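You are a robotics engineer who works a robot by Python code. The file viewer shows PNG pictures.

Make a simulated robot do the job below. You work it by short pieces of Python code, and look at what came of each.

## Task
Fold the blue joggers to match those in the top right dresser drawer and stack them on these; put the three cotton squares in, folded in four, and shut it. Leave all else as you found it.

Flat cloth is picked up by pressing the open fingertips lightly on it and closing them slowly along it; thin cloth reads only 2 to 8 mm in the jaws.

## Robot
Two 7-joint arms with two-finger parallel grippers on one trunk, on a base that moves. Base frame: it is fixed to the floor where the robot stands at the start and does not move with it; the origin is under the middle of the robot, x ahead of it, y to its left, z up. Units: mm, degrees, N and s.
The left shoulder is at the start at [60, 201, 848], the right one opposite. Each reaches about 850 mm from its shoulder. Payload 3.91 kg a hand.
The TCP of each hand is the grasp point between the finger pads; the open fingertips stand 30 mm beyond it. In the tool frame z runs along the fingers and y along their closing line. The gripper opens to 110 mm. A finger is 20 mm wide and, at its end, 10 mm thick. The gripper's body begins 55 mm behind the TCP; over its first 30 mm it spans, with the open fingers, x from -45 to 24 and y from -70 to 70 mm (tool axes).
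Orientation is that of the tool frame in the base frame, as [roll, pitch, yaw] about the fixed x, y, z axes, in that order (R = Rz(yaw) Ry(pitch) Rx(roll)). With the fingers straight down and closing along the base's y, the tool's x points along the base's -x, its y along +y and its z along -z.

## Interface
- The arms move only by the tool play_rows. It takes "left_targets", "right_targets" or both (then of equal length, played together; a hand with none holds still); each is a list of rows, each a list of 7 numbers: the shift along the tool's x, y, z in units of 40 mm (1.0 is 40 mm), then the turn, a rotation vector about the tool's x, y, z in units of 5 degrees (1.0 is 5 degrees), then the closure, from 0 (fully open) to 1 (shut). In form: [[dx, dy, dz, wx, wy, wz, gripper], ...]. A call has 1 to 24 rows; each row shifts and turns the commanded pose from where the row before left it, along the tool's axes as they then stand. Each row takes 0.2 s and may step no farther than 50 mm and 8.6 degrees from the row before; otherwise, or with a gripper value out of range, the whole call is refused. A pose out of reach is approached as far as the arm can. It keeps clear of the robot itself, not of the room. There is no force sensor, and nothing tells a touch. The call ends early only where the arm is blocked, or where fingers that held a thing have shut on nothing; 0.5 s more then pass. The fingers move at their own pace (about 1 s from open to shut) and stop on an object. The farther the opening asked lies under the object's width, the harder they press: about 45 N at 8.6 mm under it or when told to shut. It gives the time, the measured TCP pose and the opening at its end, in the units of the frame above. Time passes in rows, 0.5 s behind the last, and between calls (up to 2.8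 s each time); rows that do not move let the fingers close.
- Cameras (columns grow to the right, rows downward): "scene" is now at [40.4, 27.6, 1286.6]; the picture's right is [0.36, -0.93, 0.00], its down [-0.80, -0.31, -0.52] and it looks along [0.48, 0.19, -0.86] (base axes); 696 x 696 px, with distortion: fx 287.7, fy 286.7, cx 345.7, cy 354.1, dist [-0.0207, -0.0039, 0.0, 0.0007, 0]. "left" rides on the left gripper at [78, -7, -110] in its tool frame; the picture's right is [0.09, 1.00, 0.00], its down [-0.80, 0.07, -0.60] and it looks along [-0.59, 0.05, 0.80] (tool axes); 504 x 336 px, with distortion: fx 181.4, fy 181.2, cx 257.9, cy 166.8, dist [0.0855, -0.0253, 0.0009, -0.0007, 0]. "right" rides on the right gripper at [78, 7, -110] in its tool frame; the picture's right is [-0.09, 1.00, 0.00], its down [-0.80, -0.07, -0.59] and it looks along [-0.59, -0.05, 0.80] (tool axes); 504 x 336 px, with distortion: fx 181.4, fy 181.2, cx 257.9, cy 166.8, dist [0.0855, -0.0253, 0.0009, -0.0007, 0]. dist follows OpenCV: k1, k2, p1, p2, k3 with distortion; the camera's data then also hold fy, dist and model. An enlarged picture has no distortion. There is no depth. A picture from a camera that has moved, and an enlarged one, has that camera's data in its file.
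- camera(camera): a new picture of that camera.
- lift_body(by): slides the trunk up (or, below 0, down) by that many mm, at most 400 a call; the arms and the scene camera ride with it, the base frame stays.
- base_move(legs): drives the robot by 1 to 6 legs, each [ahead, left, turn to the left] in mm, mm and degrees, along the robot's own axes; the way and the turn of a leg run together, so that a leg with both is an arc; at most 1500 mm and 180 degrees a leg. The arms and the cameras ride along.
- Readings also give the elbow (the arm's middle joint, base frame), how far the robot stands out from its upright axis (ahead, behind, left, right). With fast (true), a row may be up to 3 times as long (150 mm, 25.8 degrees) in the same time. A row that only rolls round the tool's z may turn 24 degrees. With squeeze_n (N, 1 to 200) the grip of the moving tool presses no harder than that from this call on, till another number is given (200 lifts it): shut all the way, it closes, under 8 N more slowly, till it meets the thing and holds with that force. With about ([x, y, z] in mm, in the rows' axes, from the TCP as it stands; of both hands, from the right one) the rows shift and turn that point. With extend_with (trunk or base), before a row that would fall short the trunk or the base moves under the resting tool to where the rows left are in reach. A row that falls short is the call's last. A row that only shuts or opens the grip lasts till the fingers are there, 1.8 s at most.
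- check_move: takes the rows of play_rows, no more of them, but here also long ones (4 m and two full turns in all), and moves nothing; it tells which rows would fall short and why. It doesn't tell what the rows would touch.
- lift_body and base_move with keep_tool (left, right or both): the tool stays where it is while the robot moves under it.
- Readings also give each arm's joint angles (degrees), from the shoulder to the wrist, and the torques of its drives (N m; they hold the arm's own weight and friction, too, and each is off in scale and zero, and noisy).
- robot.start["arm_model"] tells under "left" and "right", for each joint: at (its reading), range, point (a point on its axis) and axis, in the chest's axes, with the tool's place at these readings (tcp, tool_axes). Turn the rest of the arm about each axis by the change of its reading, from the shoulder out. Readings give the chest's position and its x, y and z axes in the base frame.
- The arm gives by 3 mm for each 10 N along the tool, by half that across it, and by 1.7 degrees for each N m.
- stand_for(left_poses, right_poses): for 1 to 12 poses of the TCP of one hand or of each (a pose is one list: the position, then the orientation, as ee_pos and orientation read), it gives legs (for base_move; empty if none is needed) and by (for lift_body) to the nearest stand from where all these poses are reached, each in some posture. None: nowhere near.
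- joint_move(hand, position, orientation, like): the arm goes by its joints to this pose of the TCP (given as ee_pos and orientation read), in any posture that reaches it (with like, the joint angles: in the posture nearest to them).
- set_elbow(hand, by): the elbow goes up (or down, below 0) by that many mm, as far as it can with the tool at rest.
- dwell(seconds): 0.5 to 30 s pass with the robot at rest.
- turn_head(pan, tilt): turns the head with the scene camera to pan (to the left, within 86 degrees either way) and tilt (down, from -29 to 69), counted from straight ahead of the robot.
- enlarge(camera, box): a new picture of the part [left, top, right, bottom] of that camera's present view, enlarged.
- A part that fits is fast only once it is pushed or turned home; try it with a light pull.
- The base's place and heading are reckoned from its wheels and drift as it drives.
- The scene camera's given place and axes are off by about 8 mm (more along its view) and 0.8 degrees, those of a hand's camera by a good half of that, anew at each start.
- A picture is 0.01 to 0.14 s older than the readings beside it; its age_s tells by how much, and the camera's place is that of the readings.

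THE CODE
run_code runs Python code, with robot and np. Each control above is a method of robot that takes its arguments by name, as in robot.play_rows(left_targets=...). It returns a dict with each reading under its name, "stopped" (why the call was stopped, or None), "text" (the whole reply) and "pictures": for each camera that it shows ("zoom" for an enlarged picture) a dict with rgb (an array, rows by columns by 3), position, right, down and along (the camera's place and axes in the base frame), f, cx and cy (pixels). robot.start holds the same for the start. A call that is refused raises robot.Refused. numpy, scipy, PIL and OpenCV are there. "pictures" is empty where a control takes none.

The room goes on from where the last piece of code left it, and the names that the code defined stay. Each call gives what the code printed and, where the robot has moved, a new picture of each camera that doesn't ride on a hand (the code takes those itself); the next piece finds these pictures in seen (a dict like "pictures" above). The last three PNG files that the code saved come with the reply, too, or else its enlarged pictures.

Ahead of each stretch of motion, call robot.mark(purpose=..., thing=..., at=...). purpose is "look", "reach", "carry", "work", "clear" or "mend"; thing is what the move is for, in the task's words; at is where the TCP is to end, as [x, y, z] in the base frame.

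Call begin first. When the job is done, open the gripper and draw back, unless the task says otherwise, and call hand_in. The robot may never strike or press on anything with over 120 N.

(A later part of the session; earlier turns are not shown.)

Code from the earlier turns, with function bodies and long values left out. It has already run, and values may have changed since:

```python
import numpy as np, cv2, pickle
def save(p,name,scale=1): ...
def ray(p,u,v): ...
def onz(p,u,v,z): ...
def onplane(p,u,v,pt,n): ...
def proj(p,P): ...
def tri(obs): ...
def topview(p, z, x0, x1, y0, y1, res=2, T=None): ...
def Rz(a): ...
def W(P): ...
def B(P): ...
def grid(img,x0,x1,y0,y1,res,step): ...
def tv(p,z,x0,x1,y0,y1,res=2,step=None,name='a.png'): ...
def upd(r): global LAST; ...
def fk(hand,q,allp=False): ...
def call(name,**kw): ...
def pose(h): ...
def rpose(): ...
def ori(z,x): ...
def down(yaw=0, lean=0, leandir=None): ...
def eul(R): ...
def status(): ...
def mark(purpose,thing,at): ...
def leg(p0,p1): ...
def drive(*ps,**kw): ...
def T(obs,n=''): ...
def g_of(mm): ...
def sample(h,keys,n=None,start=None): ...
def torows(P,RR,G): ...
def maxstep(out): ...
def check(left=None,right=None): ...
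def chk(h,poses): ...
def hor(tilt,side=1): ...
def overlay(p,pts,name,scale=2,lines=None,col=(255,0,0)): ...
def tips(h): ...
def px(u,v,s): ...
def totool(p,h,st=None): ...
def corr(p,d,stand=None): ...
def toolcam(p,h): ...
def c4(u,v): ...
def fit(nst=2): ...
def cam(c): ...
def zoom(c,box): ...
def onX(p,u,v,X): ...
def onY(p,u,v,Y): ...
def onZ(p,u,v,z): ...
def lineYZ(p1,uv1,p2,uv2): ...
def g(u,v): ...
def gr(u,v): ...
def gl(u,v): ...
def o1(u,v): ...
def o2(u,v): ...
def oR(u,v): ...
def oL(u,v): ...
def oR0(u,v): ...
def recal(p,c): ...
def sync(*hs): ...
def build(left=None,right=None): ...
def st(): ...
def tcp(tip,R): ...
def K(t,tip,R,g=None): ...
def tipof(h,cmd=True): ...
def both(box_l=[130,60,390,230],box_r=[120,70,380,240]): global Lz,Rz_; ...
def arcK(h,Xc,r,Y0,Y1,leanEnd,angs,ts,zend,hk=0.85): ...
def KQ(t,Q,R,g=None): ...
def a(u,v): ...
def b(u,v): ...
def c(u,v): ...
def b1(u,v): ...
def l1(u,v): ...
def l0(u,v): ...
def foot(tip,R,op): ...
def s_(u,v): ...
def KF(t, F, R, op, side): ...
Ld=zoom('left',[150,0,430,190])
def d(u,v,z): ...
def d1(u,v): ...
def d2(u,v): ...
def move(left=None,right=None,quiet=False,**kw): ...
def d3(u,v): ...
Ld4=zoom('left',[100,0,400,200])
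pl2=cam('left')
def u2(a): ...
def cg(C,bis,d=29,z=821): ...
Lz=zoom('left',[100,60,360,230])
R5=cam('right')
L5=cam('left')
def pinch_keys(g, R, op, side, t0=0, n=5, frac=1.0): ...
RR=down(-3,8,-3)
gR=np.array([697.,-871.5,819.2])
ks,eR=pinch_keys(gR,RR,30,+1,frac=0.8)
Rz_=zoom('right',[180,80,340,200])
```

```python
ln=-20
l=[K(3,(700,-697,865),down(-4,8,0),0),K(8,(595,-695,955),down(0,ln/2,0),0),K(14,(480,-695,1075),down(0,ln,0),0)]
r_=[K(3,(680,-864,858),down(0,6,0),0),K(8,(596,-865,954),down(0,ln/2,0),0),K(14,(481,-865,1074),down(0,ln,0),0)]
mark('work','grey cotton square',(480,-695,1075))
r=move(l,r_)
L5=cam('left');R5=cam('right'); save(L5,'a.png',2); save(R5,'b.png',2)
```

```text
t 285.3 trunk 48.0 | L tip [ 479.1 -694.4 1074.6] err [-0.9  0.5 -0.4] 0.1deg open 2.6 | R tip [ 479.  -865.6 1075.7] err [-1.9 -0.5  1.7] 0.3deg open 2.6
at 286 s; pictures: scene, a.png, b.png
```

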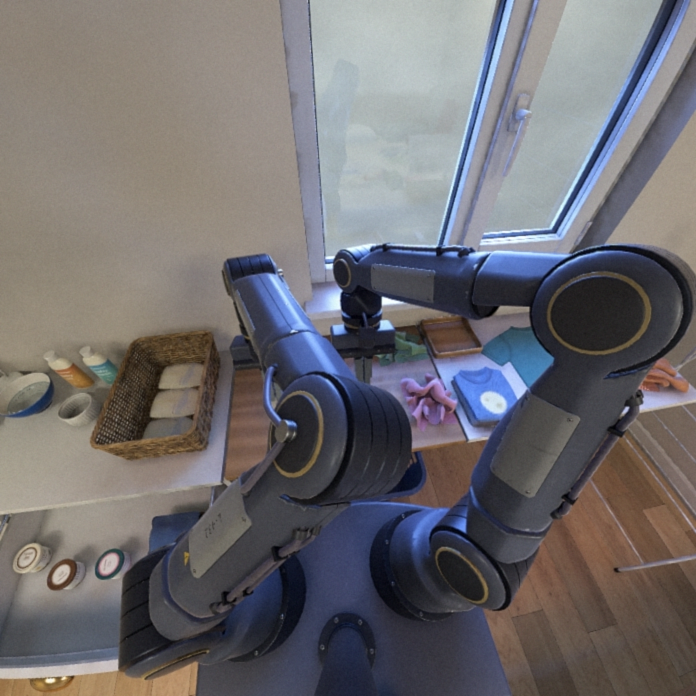

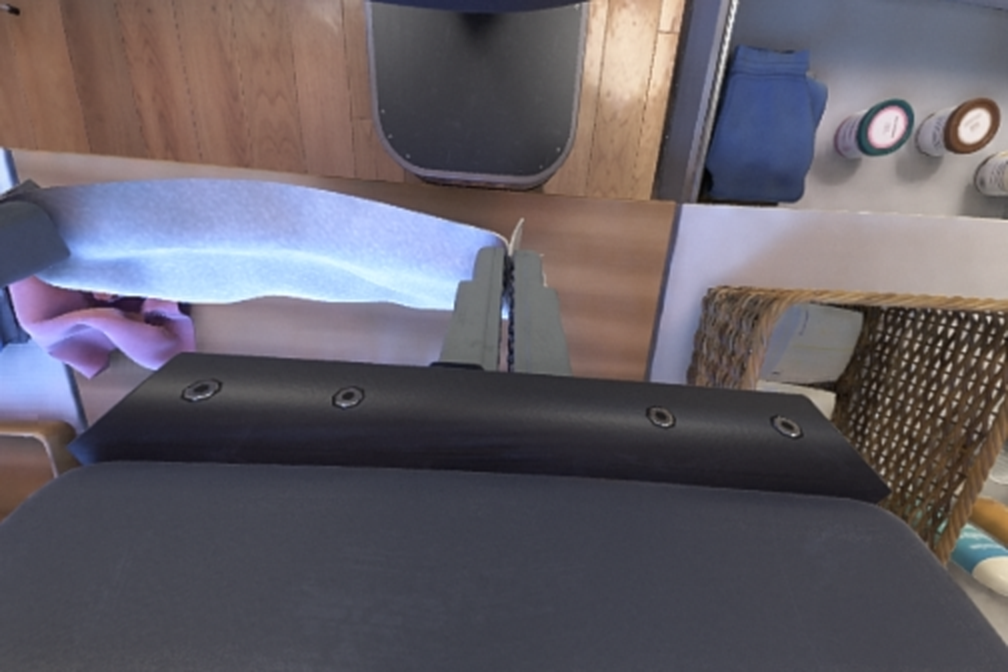

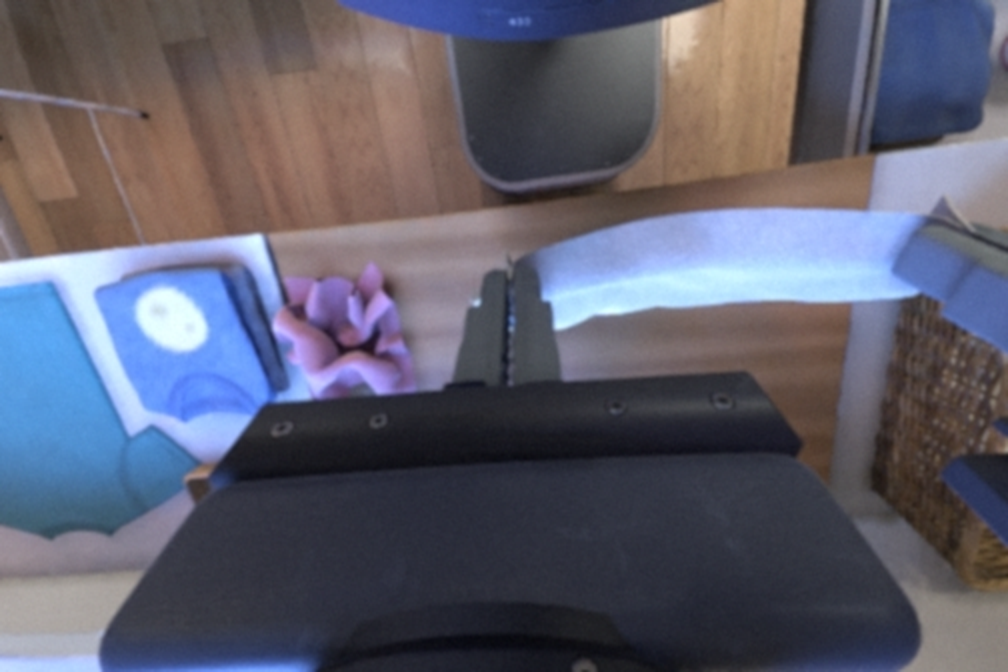

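```python
both([60,70,300,190],[210,80,450,200]); save(Lz,'a.png',2); save(Rz_,'b.png',2)
for z in (825,840,860):
    print(z,onZ(L5,*px(505,315,2),z),onZ(L5,*px(300,298,2),z),onZ(R5,*px(471,302,2),z),onZ(R5,*px(650,310,2),z))
status()
```

```text
825 [ 557.9 -688.8  825. ] [ 557.5 -905.6  825. ] [ 532.4 -933.6  825. ] [ 559.  -729.8  825. ]
840 [ 554.3 -689.2  840. ] [ 553.9 -897.8  840. ] [ 529.4 -930.7  840. ] [ 555.1 -734.3  840. ]
860 [ 549.5 -689.7  860. ] [ 549.1 -887.4  860. ] [ 525.5 -926.9  860. ] [ 549.9 -740.3  860. ]
t 285.3 robot [ 125.  -780.     1.7] trunk [-542.0, 48.0] out [490.0, 290.0, 290.0, 320.0]
  left [ 489.4 -694.5 1102.8] z [-0.34, 0.0, -0.94] x [-0.94, -0.0, 0.34] open 2.6 q [-74.8, 63.8, -90.6, 94.3, -142.0, -101.1, 160.3] elb [ 266.3 -796.5 1338. ]
  right [ 489.3 -865.5 1103.9] z [-0.35, -0.0, -0.94] x [-0.94, 0.0, 0.35] open 2.6 q [-26.8, 23.6, -3.5, 96.8, -7.5, 86.1, 31.0] elb [  314.6 -1023.7  1410. ]
at 286 s; pictures: a.png, b.png
```

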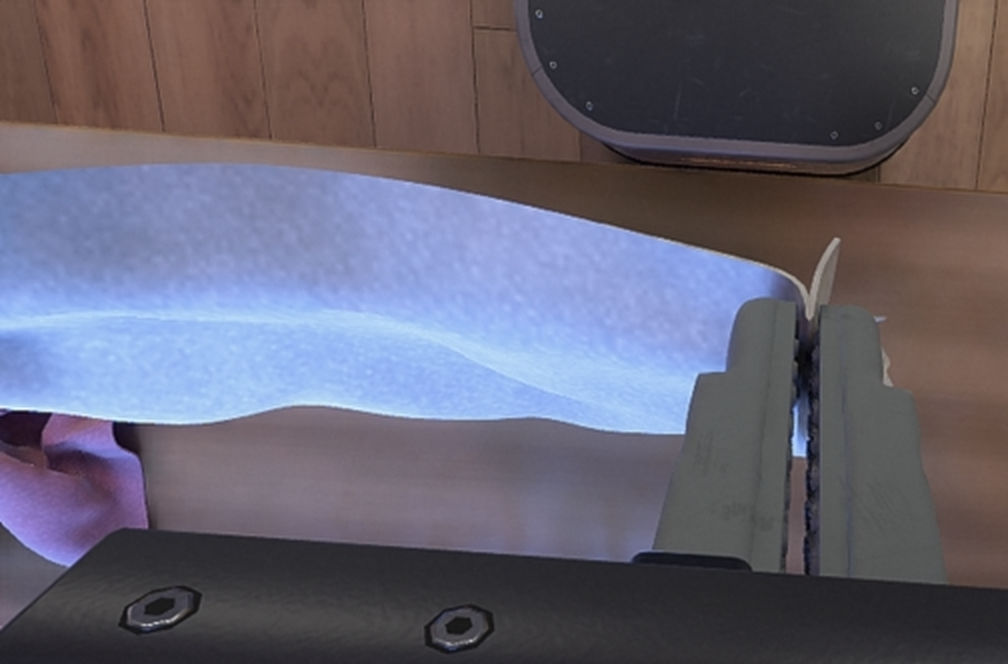

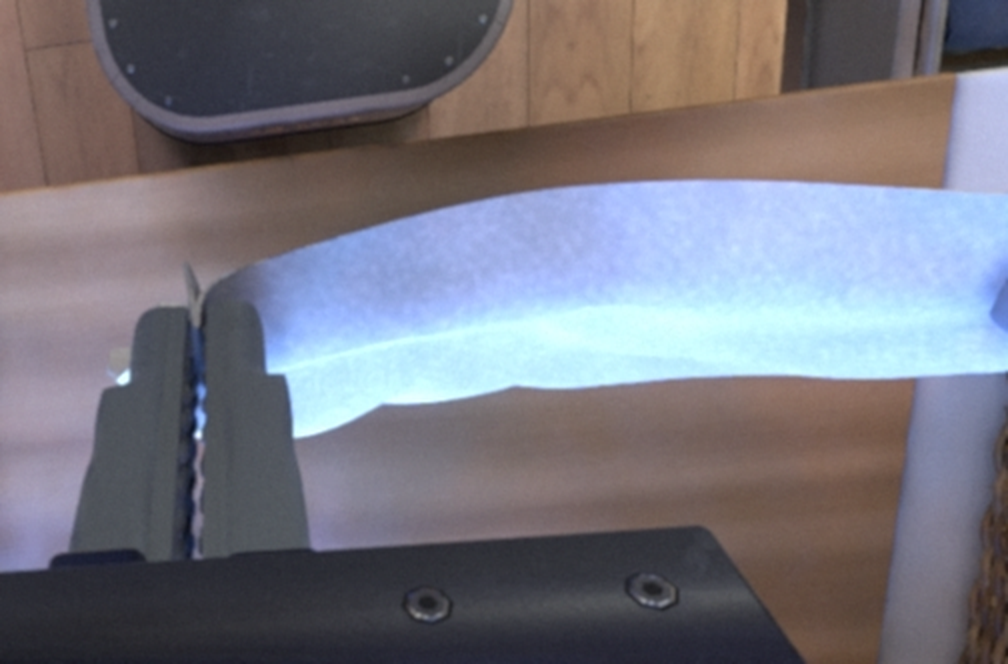

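```python
Le=[(790,278),(700,245),(600,219),(500,196),(400,177),(300,166),(200,163),(100,166),(0,175)]
Re=[(215,285),(300,248),(400,218),(500,197),(600,185),(700,180),(800,182),(900,187),(1000,194)]
from scipy.interpolate import interp1d
def curve3(pa,ea,sa,pb,eb,sb,n=60):
    def rays(p,e,s):
        e=np.array(e,float); t=np.linspace(0,len(e)-1,n*4); f=interp1d(np.arange(len(e)),e,axis=0,kind='quadratic')(t)
        A=np.array([onZ(p,*px(u,v,s),0) for u,v in f]); Bq=np.array([onZ(p,*px(u,v,s),500) for u,v in f])
        d=A-Bq; d/=np.linalg.norm(d,axis=1)[:,None]; return Bq,d
    oa,da=rays(pa,ea,sa); ob,db=rays(pb,eb,sb); out=[]
    for i in range(0,len(oa),12):
        nn=np.cross(da[i],db); nn/=np.linalg.norm(nn,axis=1)[:,None]
        dist=np.sum((ob-oa[i])*nn,axis=1)
        idx=np.where(np.sign(dist[:-1])!=np.sign(dist[1:]))[0]
        sol=[]
        for j in idx:
            M=np.array([da[i],-db[j]]).T; ts=np.linalg.lstsq(M,ob[j]-oa[i],rcond=None)[0]; sol.append(np.round(oa[i]+ts[0]*da[i]))
        out.append(sol)
    return out
for s_ in curve3(Lz,Le,2,Rz_,Re,2): print(s_)
Zs=zoom('scene',[220,300,420,460]); save(Zs,'a.png',1.2)
```

```text
[array([ 498., -699.,  111.])]
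[array([ 476., -729.,  519.])]
[array([ 467., -744.,  711.])]
[array([ 462., -753.,  818.]), array([ 462., -718., 1078.])]
[array([ 460., -760.,  883.]), array([ 461., -725., 1079.])]
[array([ 458., -766.,  927.]), array([ 460., -731., 1081.])]
[array([ 457., -770.,  963.]), array([ 459., -737., 1082.])]
[array([ 456., -773.,  990.]), array([ 459., -743., 1084.])]
[array([ 456., -776., 1010.]), array([ 458., -749., 1086.])]
[array([ 455., -779., 1026.]), array([ 458., -753., 1090.])]
[array([ 455., -783., 1037.]), array([ 457., -757., 1095.])]
[array([ 455., -788., 1043.]), array([ 457., -759., 1102.])]
[array([ 455., -794., 1047.]), array([ 458., -760., 1110.])]
[array([ 455., -801., 1049.]), array([ 458., -760., 1118.])]
[array([ 456., -807., 1050.]), array([ 459., -760., 1125.])]
[array([ 457., -814., 1052.])]
[array([ 457., -821., 1053.])]
[array([ 458., -827., 1054.])]
[array([ 460., -834., 1055.])]
[array([ 461., -840., 1056.])]
at 286 s; pictures: a.png
```

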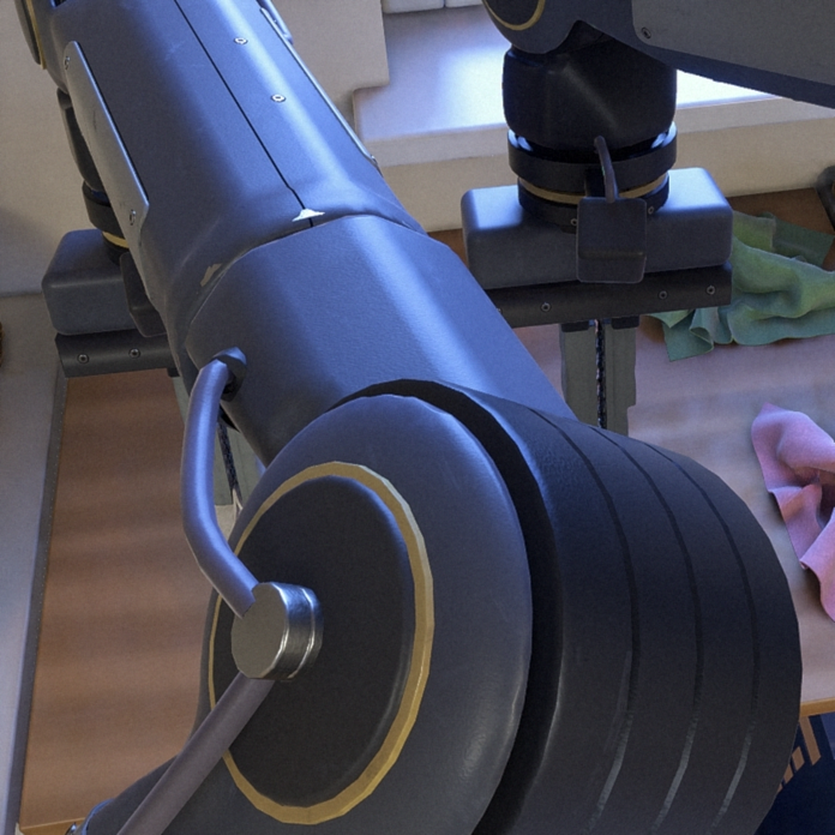

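```python
def two(keys,yl=-695,yr=-865,g=0,off=(1.7,0.5,-1.6)):
    l=[K(t,(x,yl,z),down(0,ln,0),g) for t,x,z,ln in keys]
    r=[K(t,np.array((x,yr,z))+off,down(0,ln,0),g) for t,x,z,ln in keys]
    return l,r
l,r_=two([(3,500,1040,-20),(7,585,985,-20),(11,660,930,-20)])
c=check(l,r_)
if 'every row' in c['text']:
    mark('work','grey cotton square',(660,-695,930))
    r=move(l,r_)
    L5=cam('left');R5=cam('right'); save(L5,'a.png',2); save(R5,'b.png',2)
```

```text
{'left': (np.float64(28.6), np.float64(0.0)), 'right': (np.float64(28.5), np.float64(0.0))}
every row is in reach
t 288.9 trunk 48.0 | L tip [ 659.9 -694.7  928.8] err [-0.   0.2 -1.2] 0.2deg open 2.6 | R tip [ 659.5 -865.1  929.9] err [-2.  -0.5  1.4] 0.4deg open 2.6
at 289 s; pictures: scene, a.png, b.png
```

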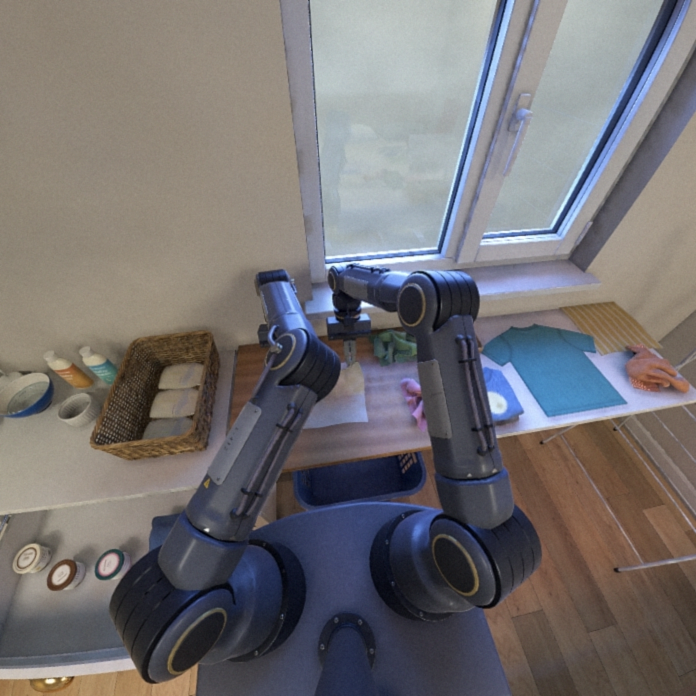

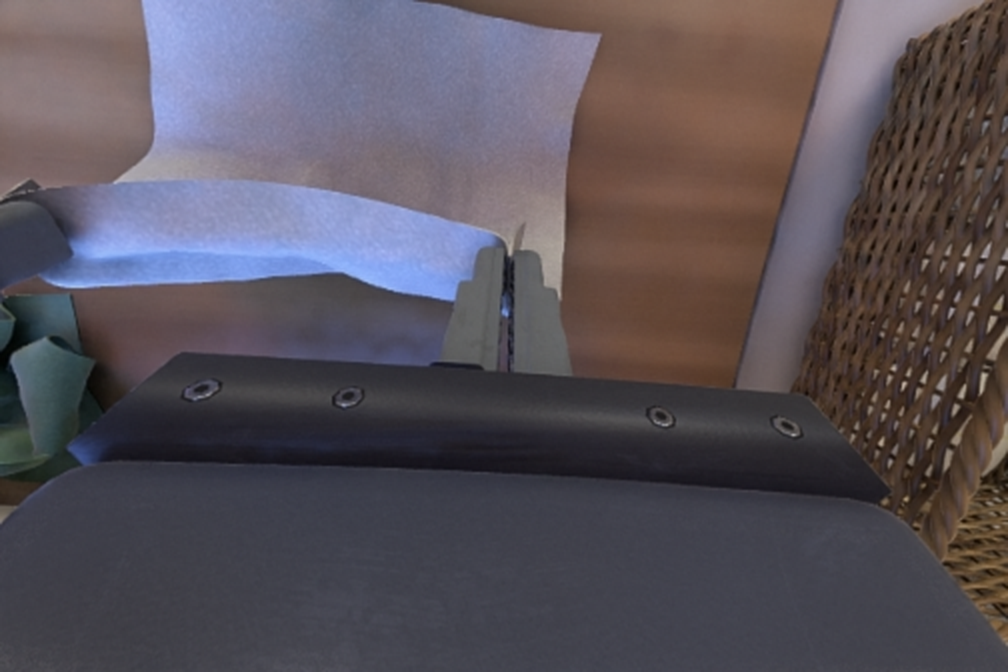

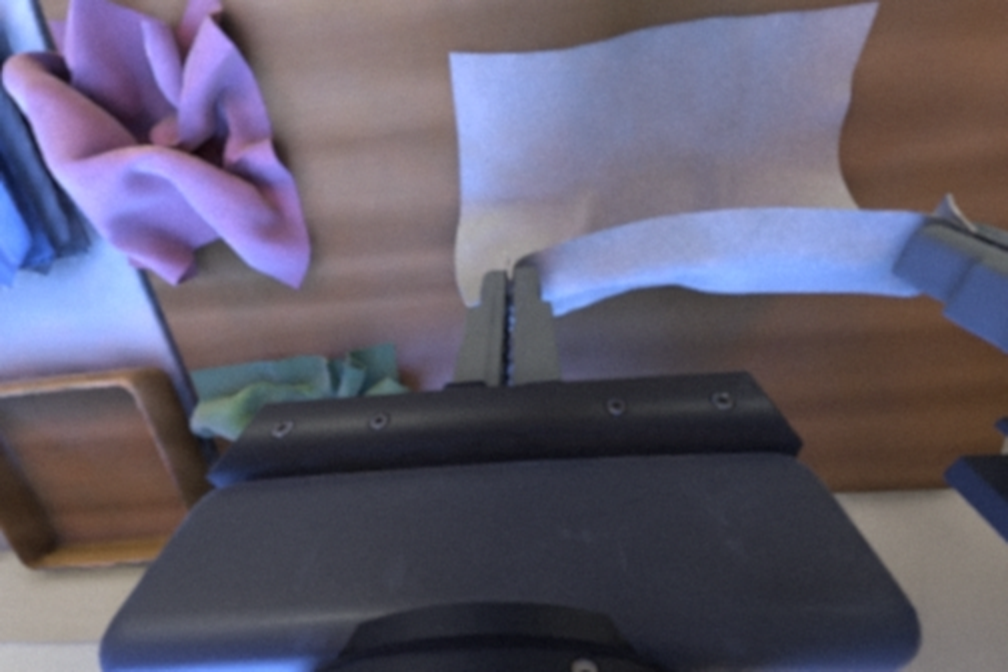

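```python
print(onZ(L5,*px(601,34,2),821),onZ(R5,*px(879,2,2),821),onZ(R5,*px(450,52,2),821))
Zs=zoom('scene',[290,340,400,450]); 
tv(R5,821,480,740,-940,-620,0.4,20,'a.png'); tv(Zs,821,480,740,-940,-620,0.4,20,'b.png');tv(L5,821,480,740,-940,-620,0.4,20,'c.png')
```

```text
[ 535.3 -651.3  821. ] [ 534.5 -651.4  821. ] [ 528.1 -897.4  821. ]
at 289 s; pictures: a.png, b.png, c.png
```

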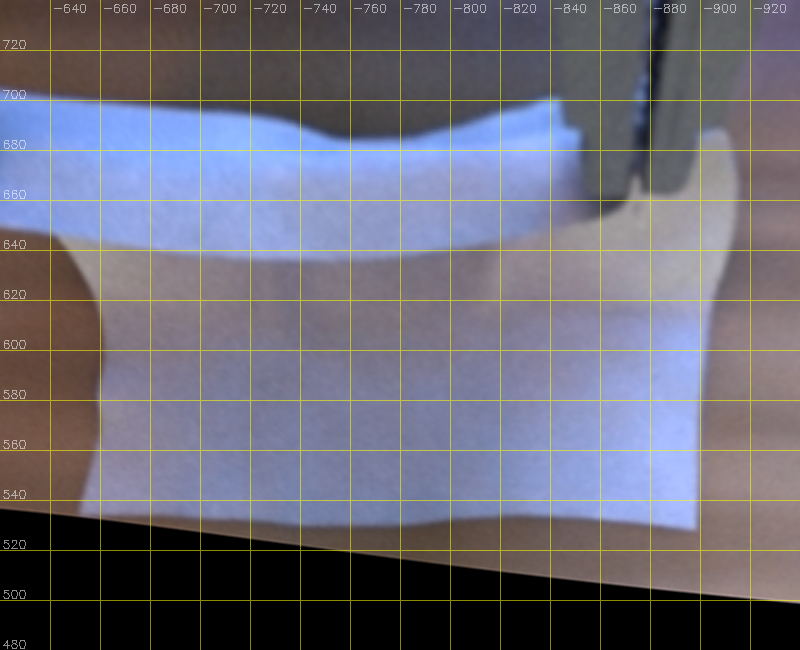

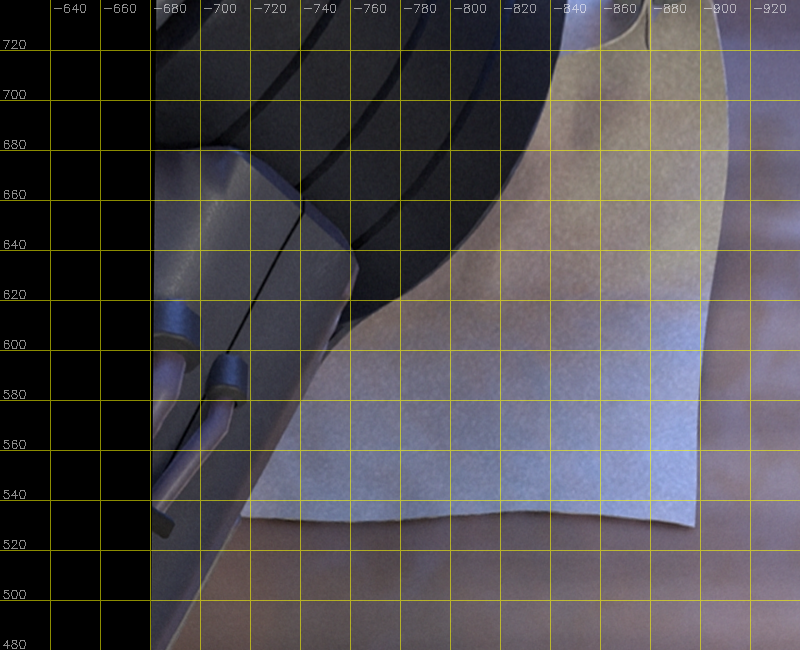

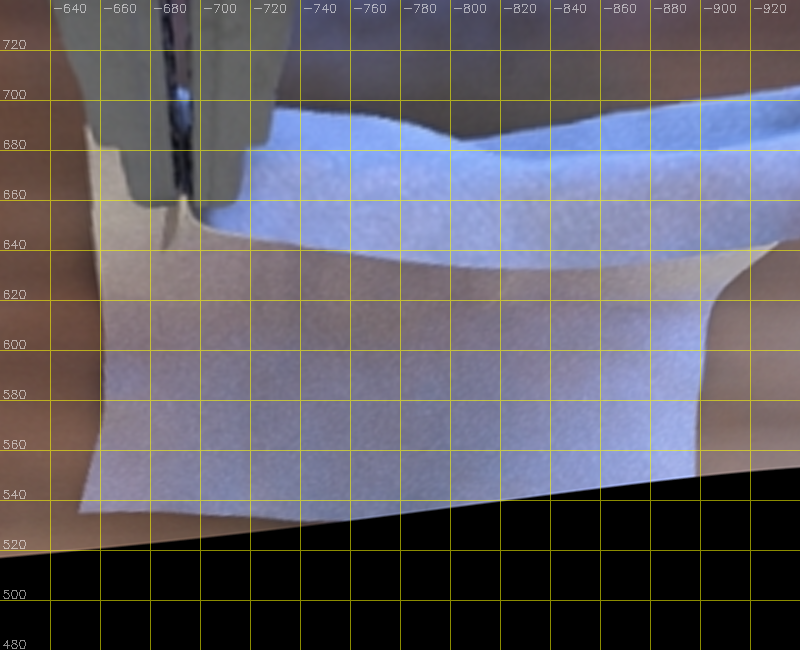

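```python
l,r_=two([(3,652,893,-16),(6,608,865,-8),(9,566,842,0),(12,549,827,4)],yl=-692,yr=-863)
r_[-1]=K(12,np.array((542,-863,827))+(1.7,0.5,-1.6),down(0,4,0),0)
c=check(l,r_)
if 'every row' in c['text']:
    mark('work','grey cotton square',(549,-692,827))
    r=move(l,r_)
    both([100,60,400,230],[120,60,420,230]); save(Lz,'a.png',2); save(Rz_,'b.png',2)
```

```text
{'left': (np.float64(20.5), np.float64(2.9)), 'right': (np.float64(20.5), np.float64(2.9))}
every row is in reach
t 291.7 trunk 48.0 | L tip [ 548.2 -690.7  826.4] err [-0.7  1.3 -0.6] 0.2deg open 2.6 | R tip [ 542.3 -863.   827.7] err [-1.3 -0.5  2.3] 0.2deg open 2.6
at 292 s; pictures: scene, a.png, b.png
```

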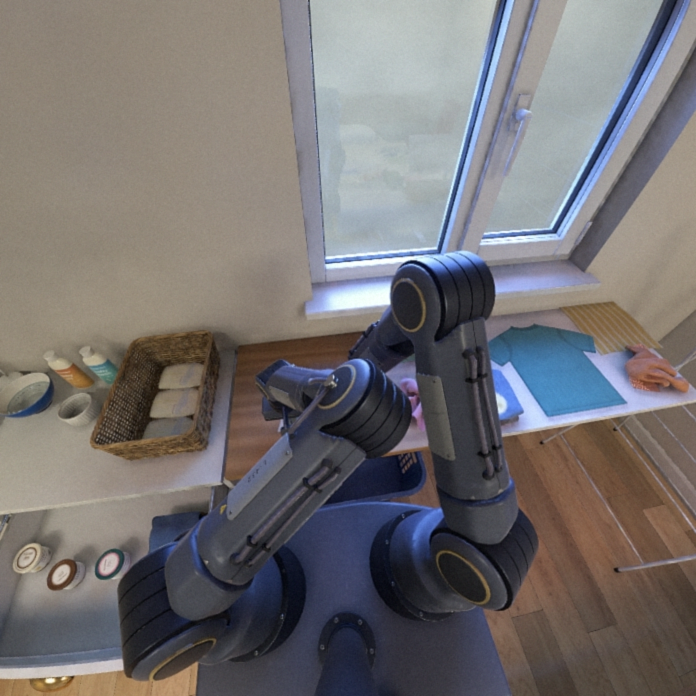

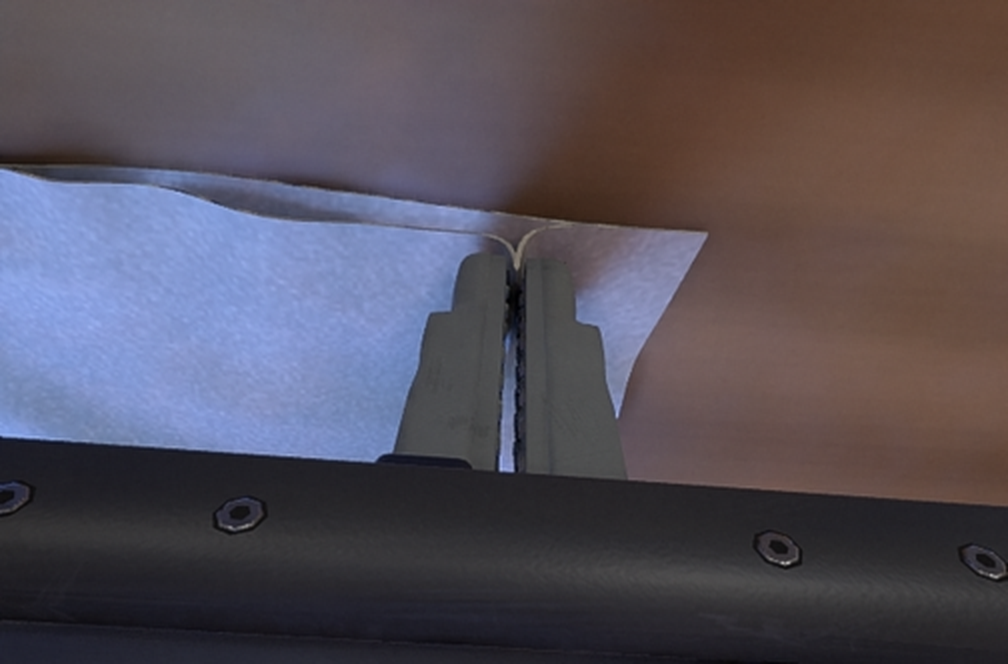

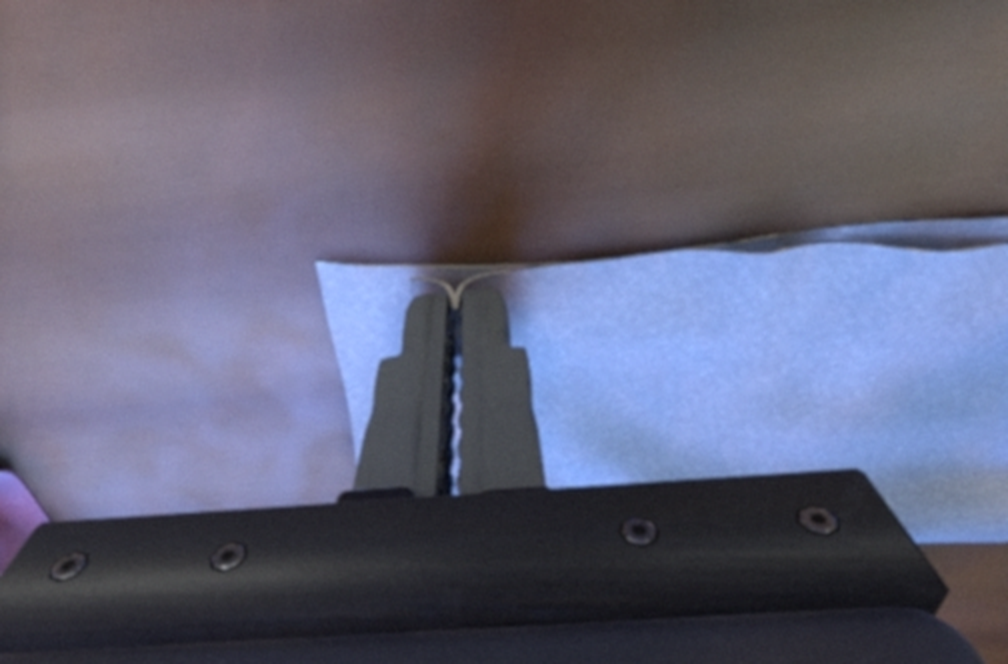

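```python
tv(pl2,598,100,500,-480,120,0.7,20,'a.png')
for n in ('Ld','Ld2','Ld3','Ld4','LA','LB','L2'):
    p=globals()[n]; print(n,np.round(W(p['position'])) if 'position' in p else p.keys())
tv(Ld,598,80,500,-480,120,0.7,20,'b.png'); tv(Ld4,598,80,500,-480,120,0.7,20,'c.png')
```

```text
Ld [ 283. -403.  902.]
Ld2 [ 237. -433.  816.]
Ld3 [ 181. -191.  831.]
Ld4 [ 248. -338.  794.]
LA [ 146. -266.  703.]
LB [ 240. -240.  711.]
L2 [ -96. -205. 1201.]
at 292 s; pictures: a.png, b.png, c.png
```

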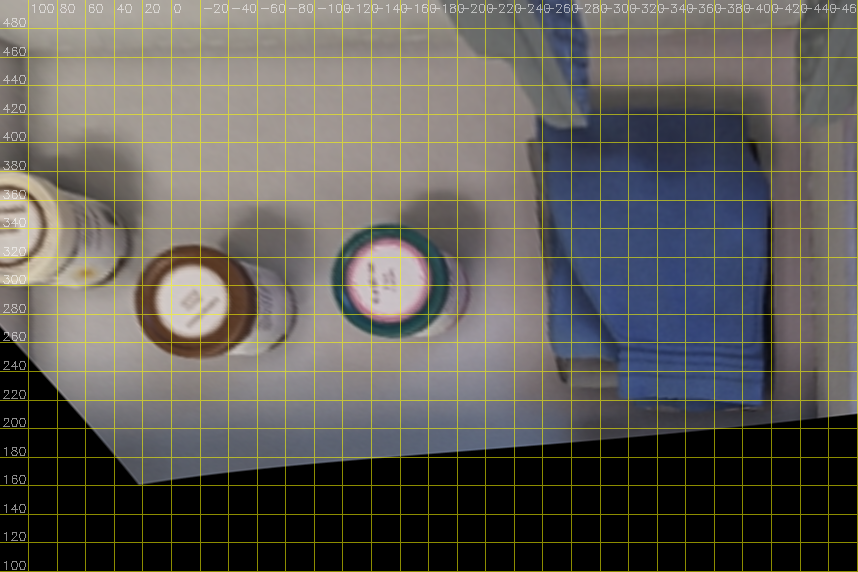

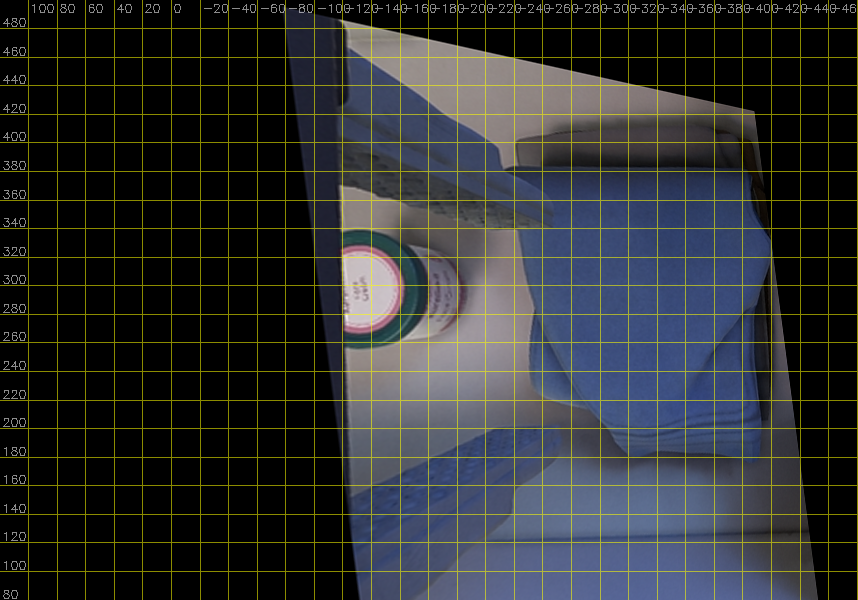

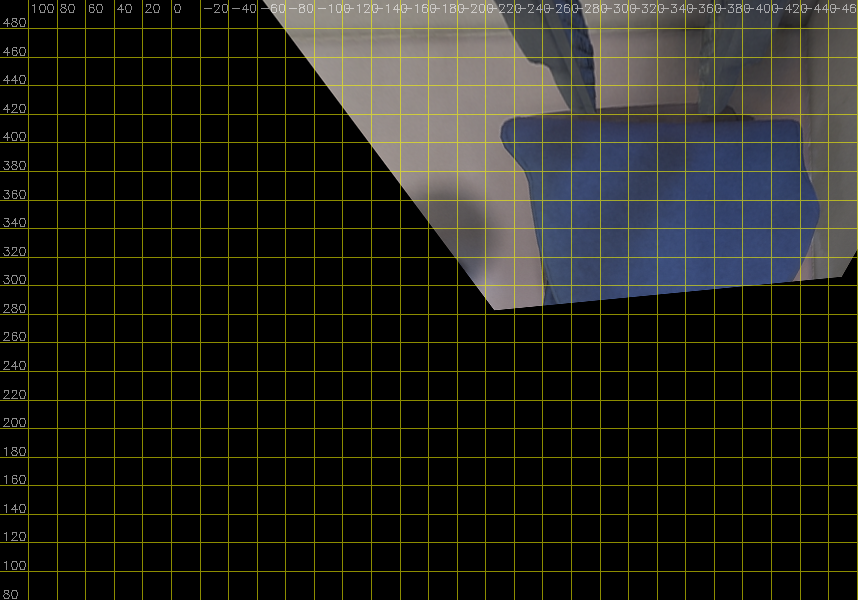

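```python
tl=tipof('left'); tr=tipof('right'); Rq=down(0,4,0)
mark('clear','grey cotton square',(570,-700,900))
l=[K(1,tl+[0,5,0],Rq,14),K(3,tl+[0,18,1],Rq,40),K(5,tl+[3,18,20],Rq,40),K(9,(572,-715,905),down(0,0,0),34)]
r_=[K(1,tr+[0,-4,0],Rq,14),K(3,tr+[0,-17,1],Rq,40),K(5,tr+[3,-19,20],Rq,40),K(9,(565,-945,925),down(0,0,0),34)]
r=move(l,r_)
L5=cam('left');R5=cam('right'); save(L5,'a.png',2)
tv(L5,823,490,700,-940,-620,0.4,20,'b.png');tv(R5,823,490,700,-940,-620,0.4,20,'c.png')
```

```text
t 294.0 trunk 48.0 | L tip [ 571.7 -714.1  904.6] err [-0.3  0.8 -0.4] 0.2deg open 33.8 | R tip [ 563.2 -946.1  926.9] err [-1.8 -1.1  1.9] 0.2deg open 35.6
at 294 s; pictures: scene, a.png, b.png, c.png
```

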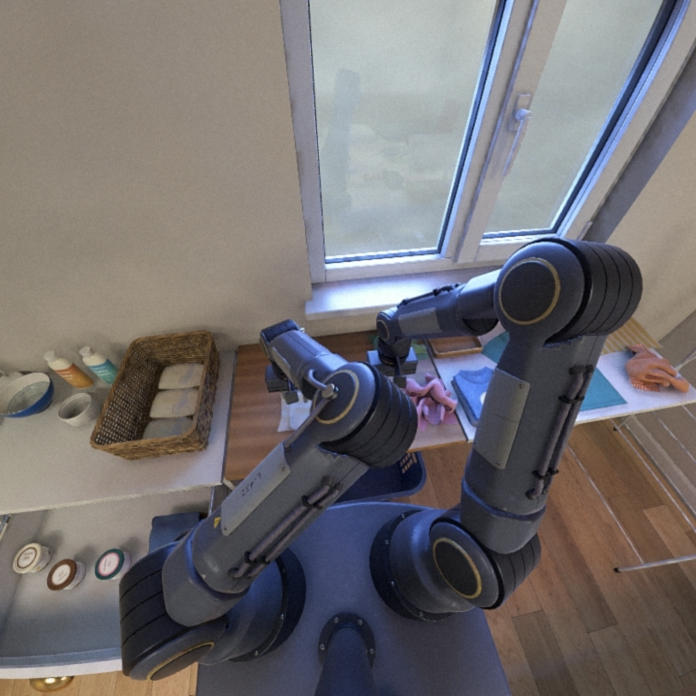

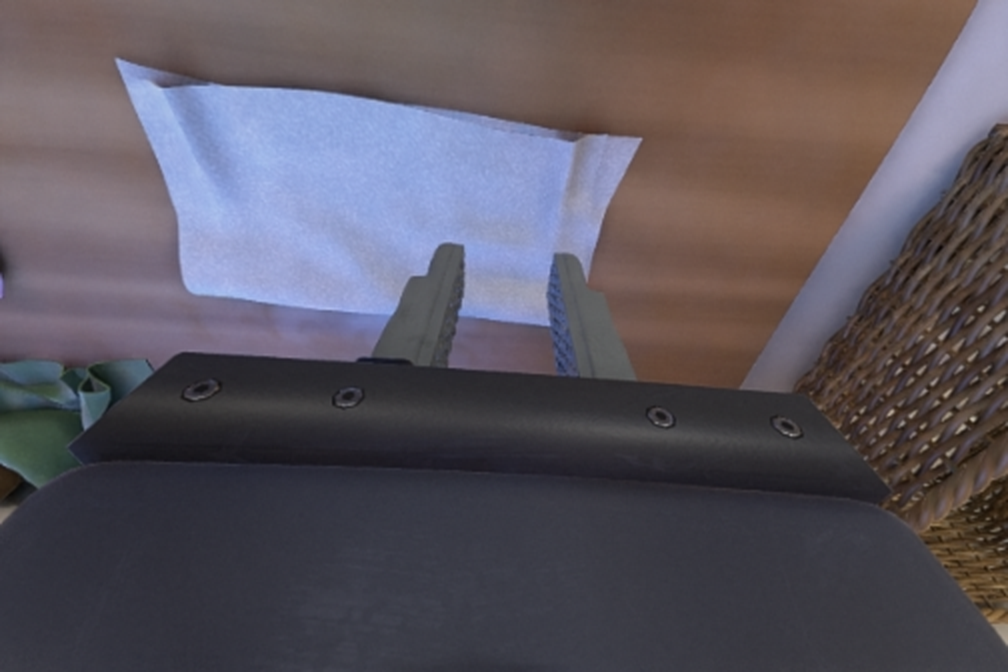

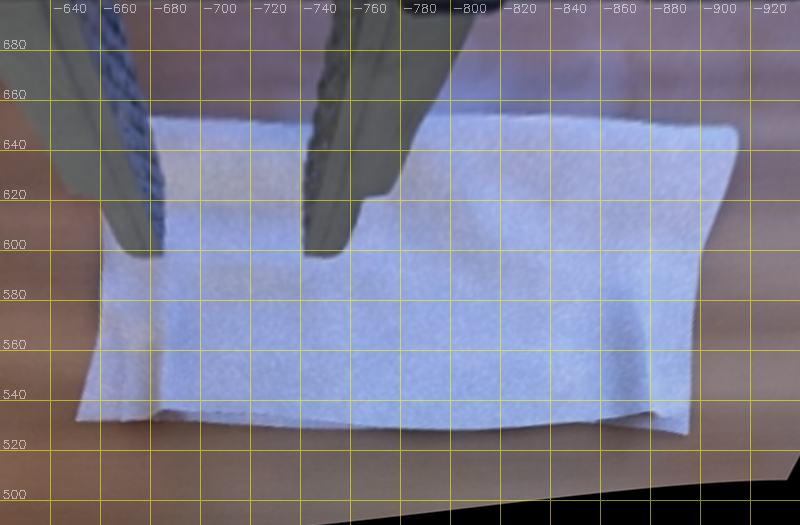

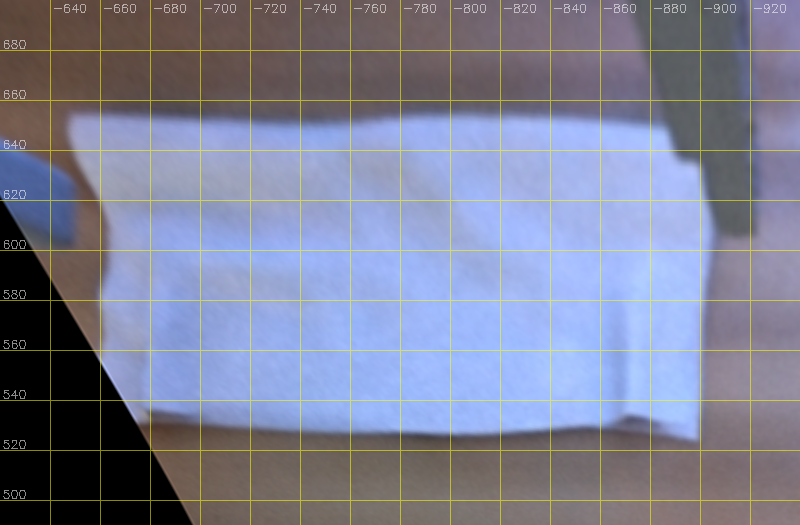

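```python
R0_=down(0,0,0); g=np.array([587.,-779.5,820.8])
mark('reach','grey cotton square',g)
r=move([K(4,g+[0,3,22],R0_,36),K(6,g,R0_,36)],None)
def pinch_sym(g,R,op,drift,n=5):
    ks=[K(i,g+np.array(drift)*i/(n+1),R,op+(9-op)*i/n) for i in range(1,n+1)]
    e=g+np.array(drift); ks.append(K(n+1,e,R,0)); return ks,e
ks,e=pinch_sym(g,R0_,36,(-7,0,0))
r=move(ks,None)
both([130,40,390,210],[260,60,500,220]); save(Lz,'a.png',2); save(Rz_,'b.png',2)
```

```text
t 295.9 trunk 48.0 | L tip [ 586.6 -778.7  821.9] err [-0.4  0.8  1.1] 0.1deg open 33.8 | R tip [ 563.4 -945.   926.9] err [-1.6 -0.   1.9] 0.2deg open 35.6 
t 297.4 trunk 48.0 | L tip [ 580.3 -779.3  822.1] err [0.2 0.1 1.3] 0.3deg open 2.6 | R tip [ 563.4 -945.1  927. ] err [-1.6 -0.1  2. ] 0.2deg open 35.6
at 297 s; pictures: scene, a.png, b.png
```

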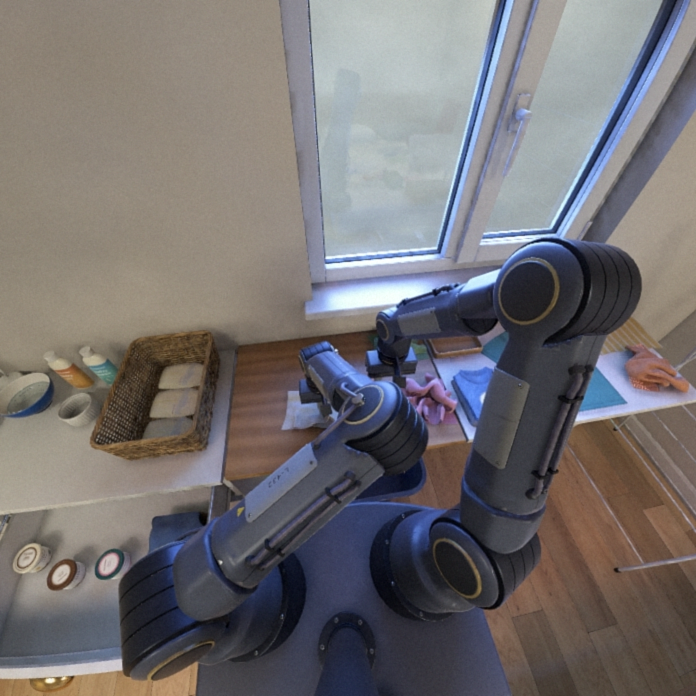

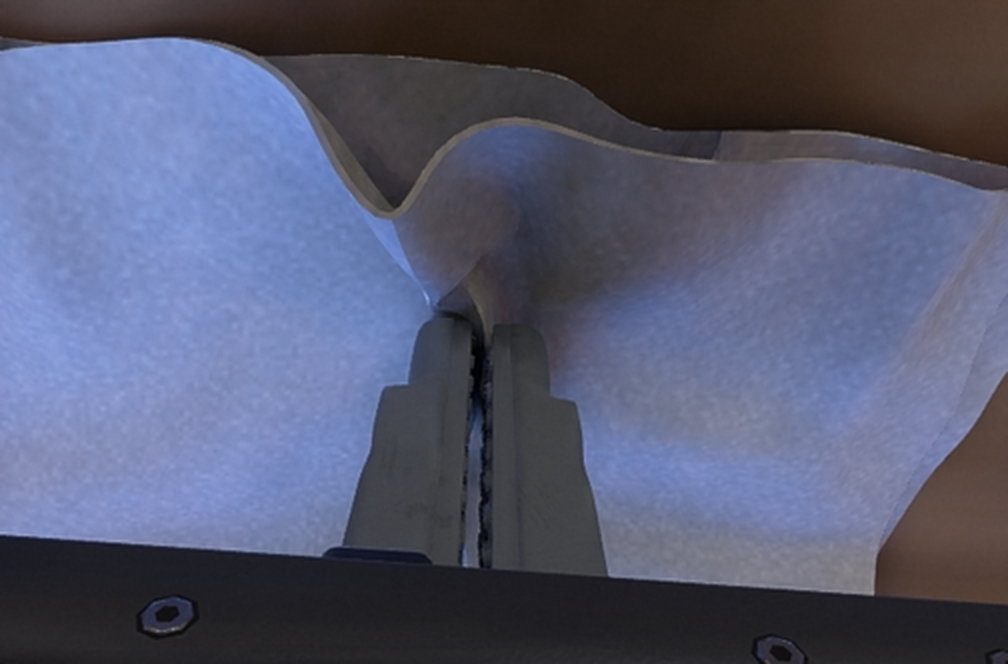

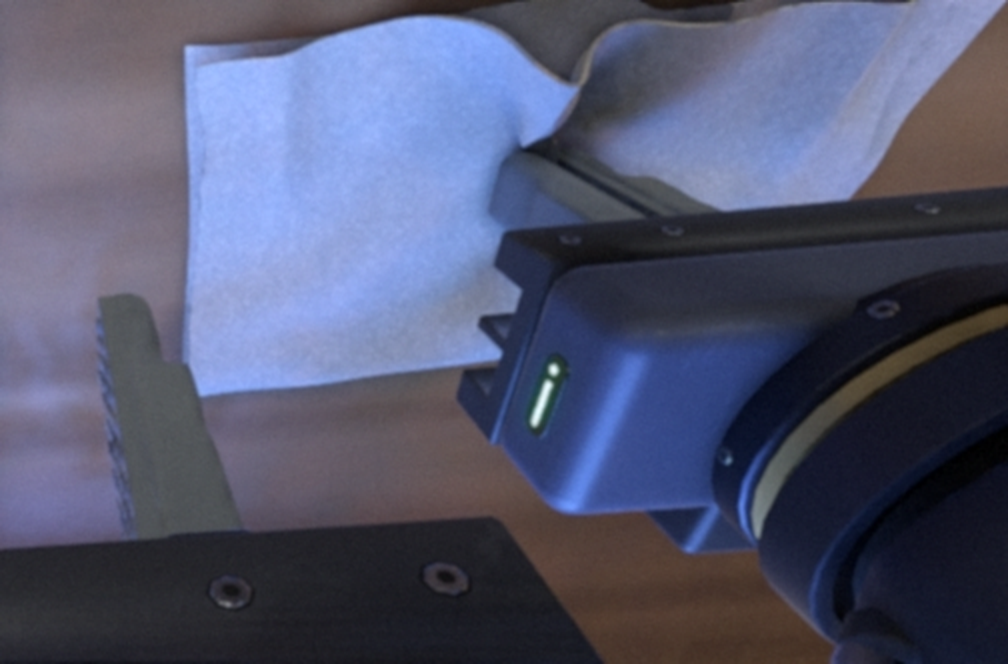

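```python
L5=cam('left');R5=cam('right')
tv(L5,823,490,700,-940,-620,0.4,20,'b.png');tv(R5,823,490,700,-940,-620,0.4,20,'c.png')
Zs=zoom('scene',[270,370,350,445]); save(Zs,'a.png',1.2)
```

```text
at 297 s; pictures: b.png, c.png, a.png
```

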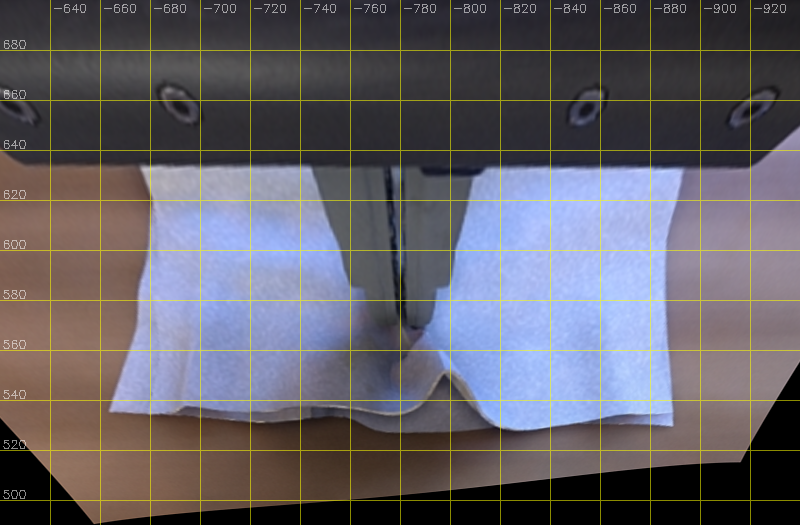

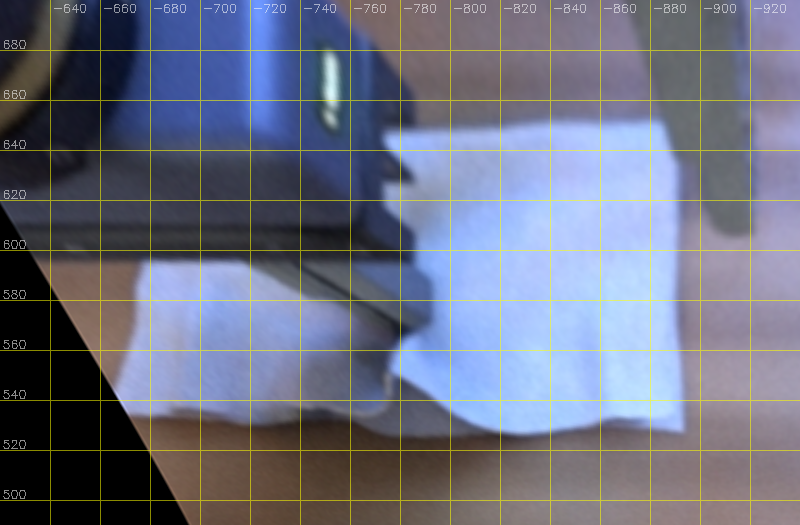

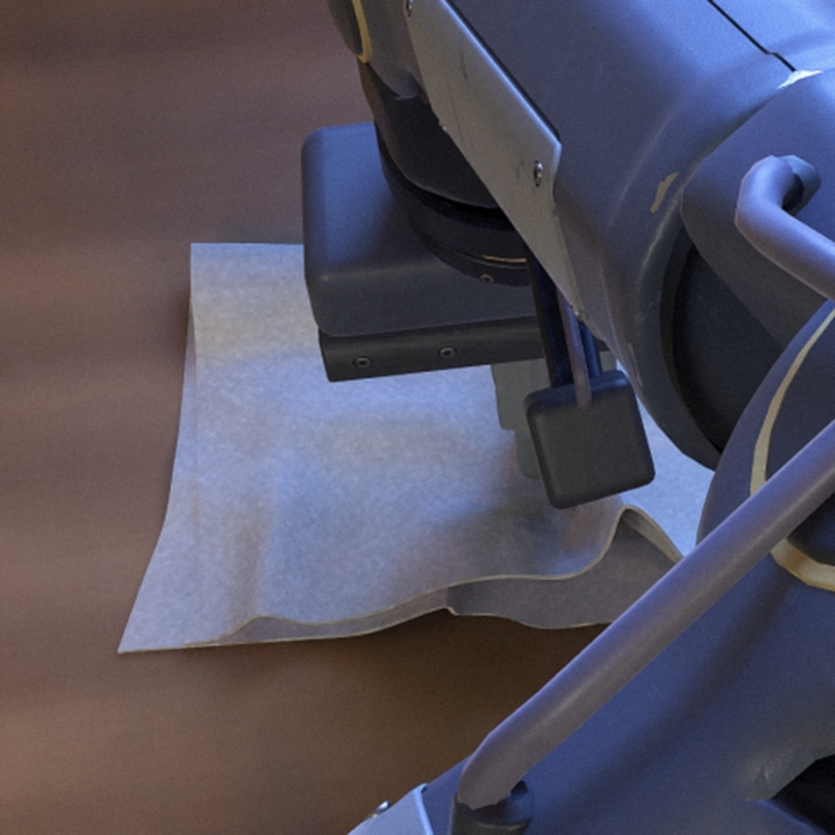

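```python
mark('carry','grey cotton square',e+[0,0,36])
r=move([K(4,e+[0,0,36],R0_,0)],None)
both([130,40,390,210],[260,60,500,220]); save(Lz,'a.png',2); save(Rz_,'b.png',2)
Zs=zoom('scene',[270,370,350,445]); save(Zs,'c.png',1.2)
```

```text
t 298.8 trunk 48.0 | L tip [ 578.9 -778.7  855.8] err [-1.   0.6 -1. ] 0.4deg open 2.6 | R tip [ 563.5 -945.1  927. ] err [-1.5 -0.1  2. ] 0.2deg open 35.6
at 299 s; pictures: scene, a.png, b.png, c.png
```

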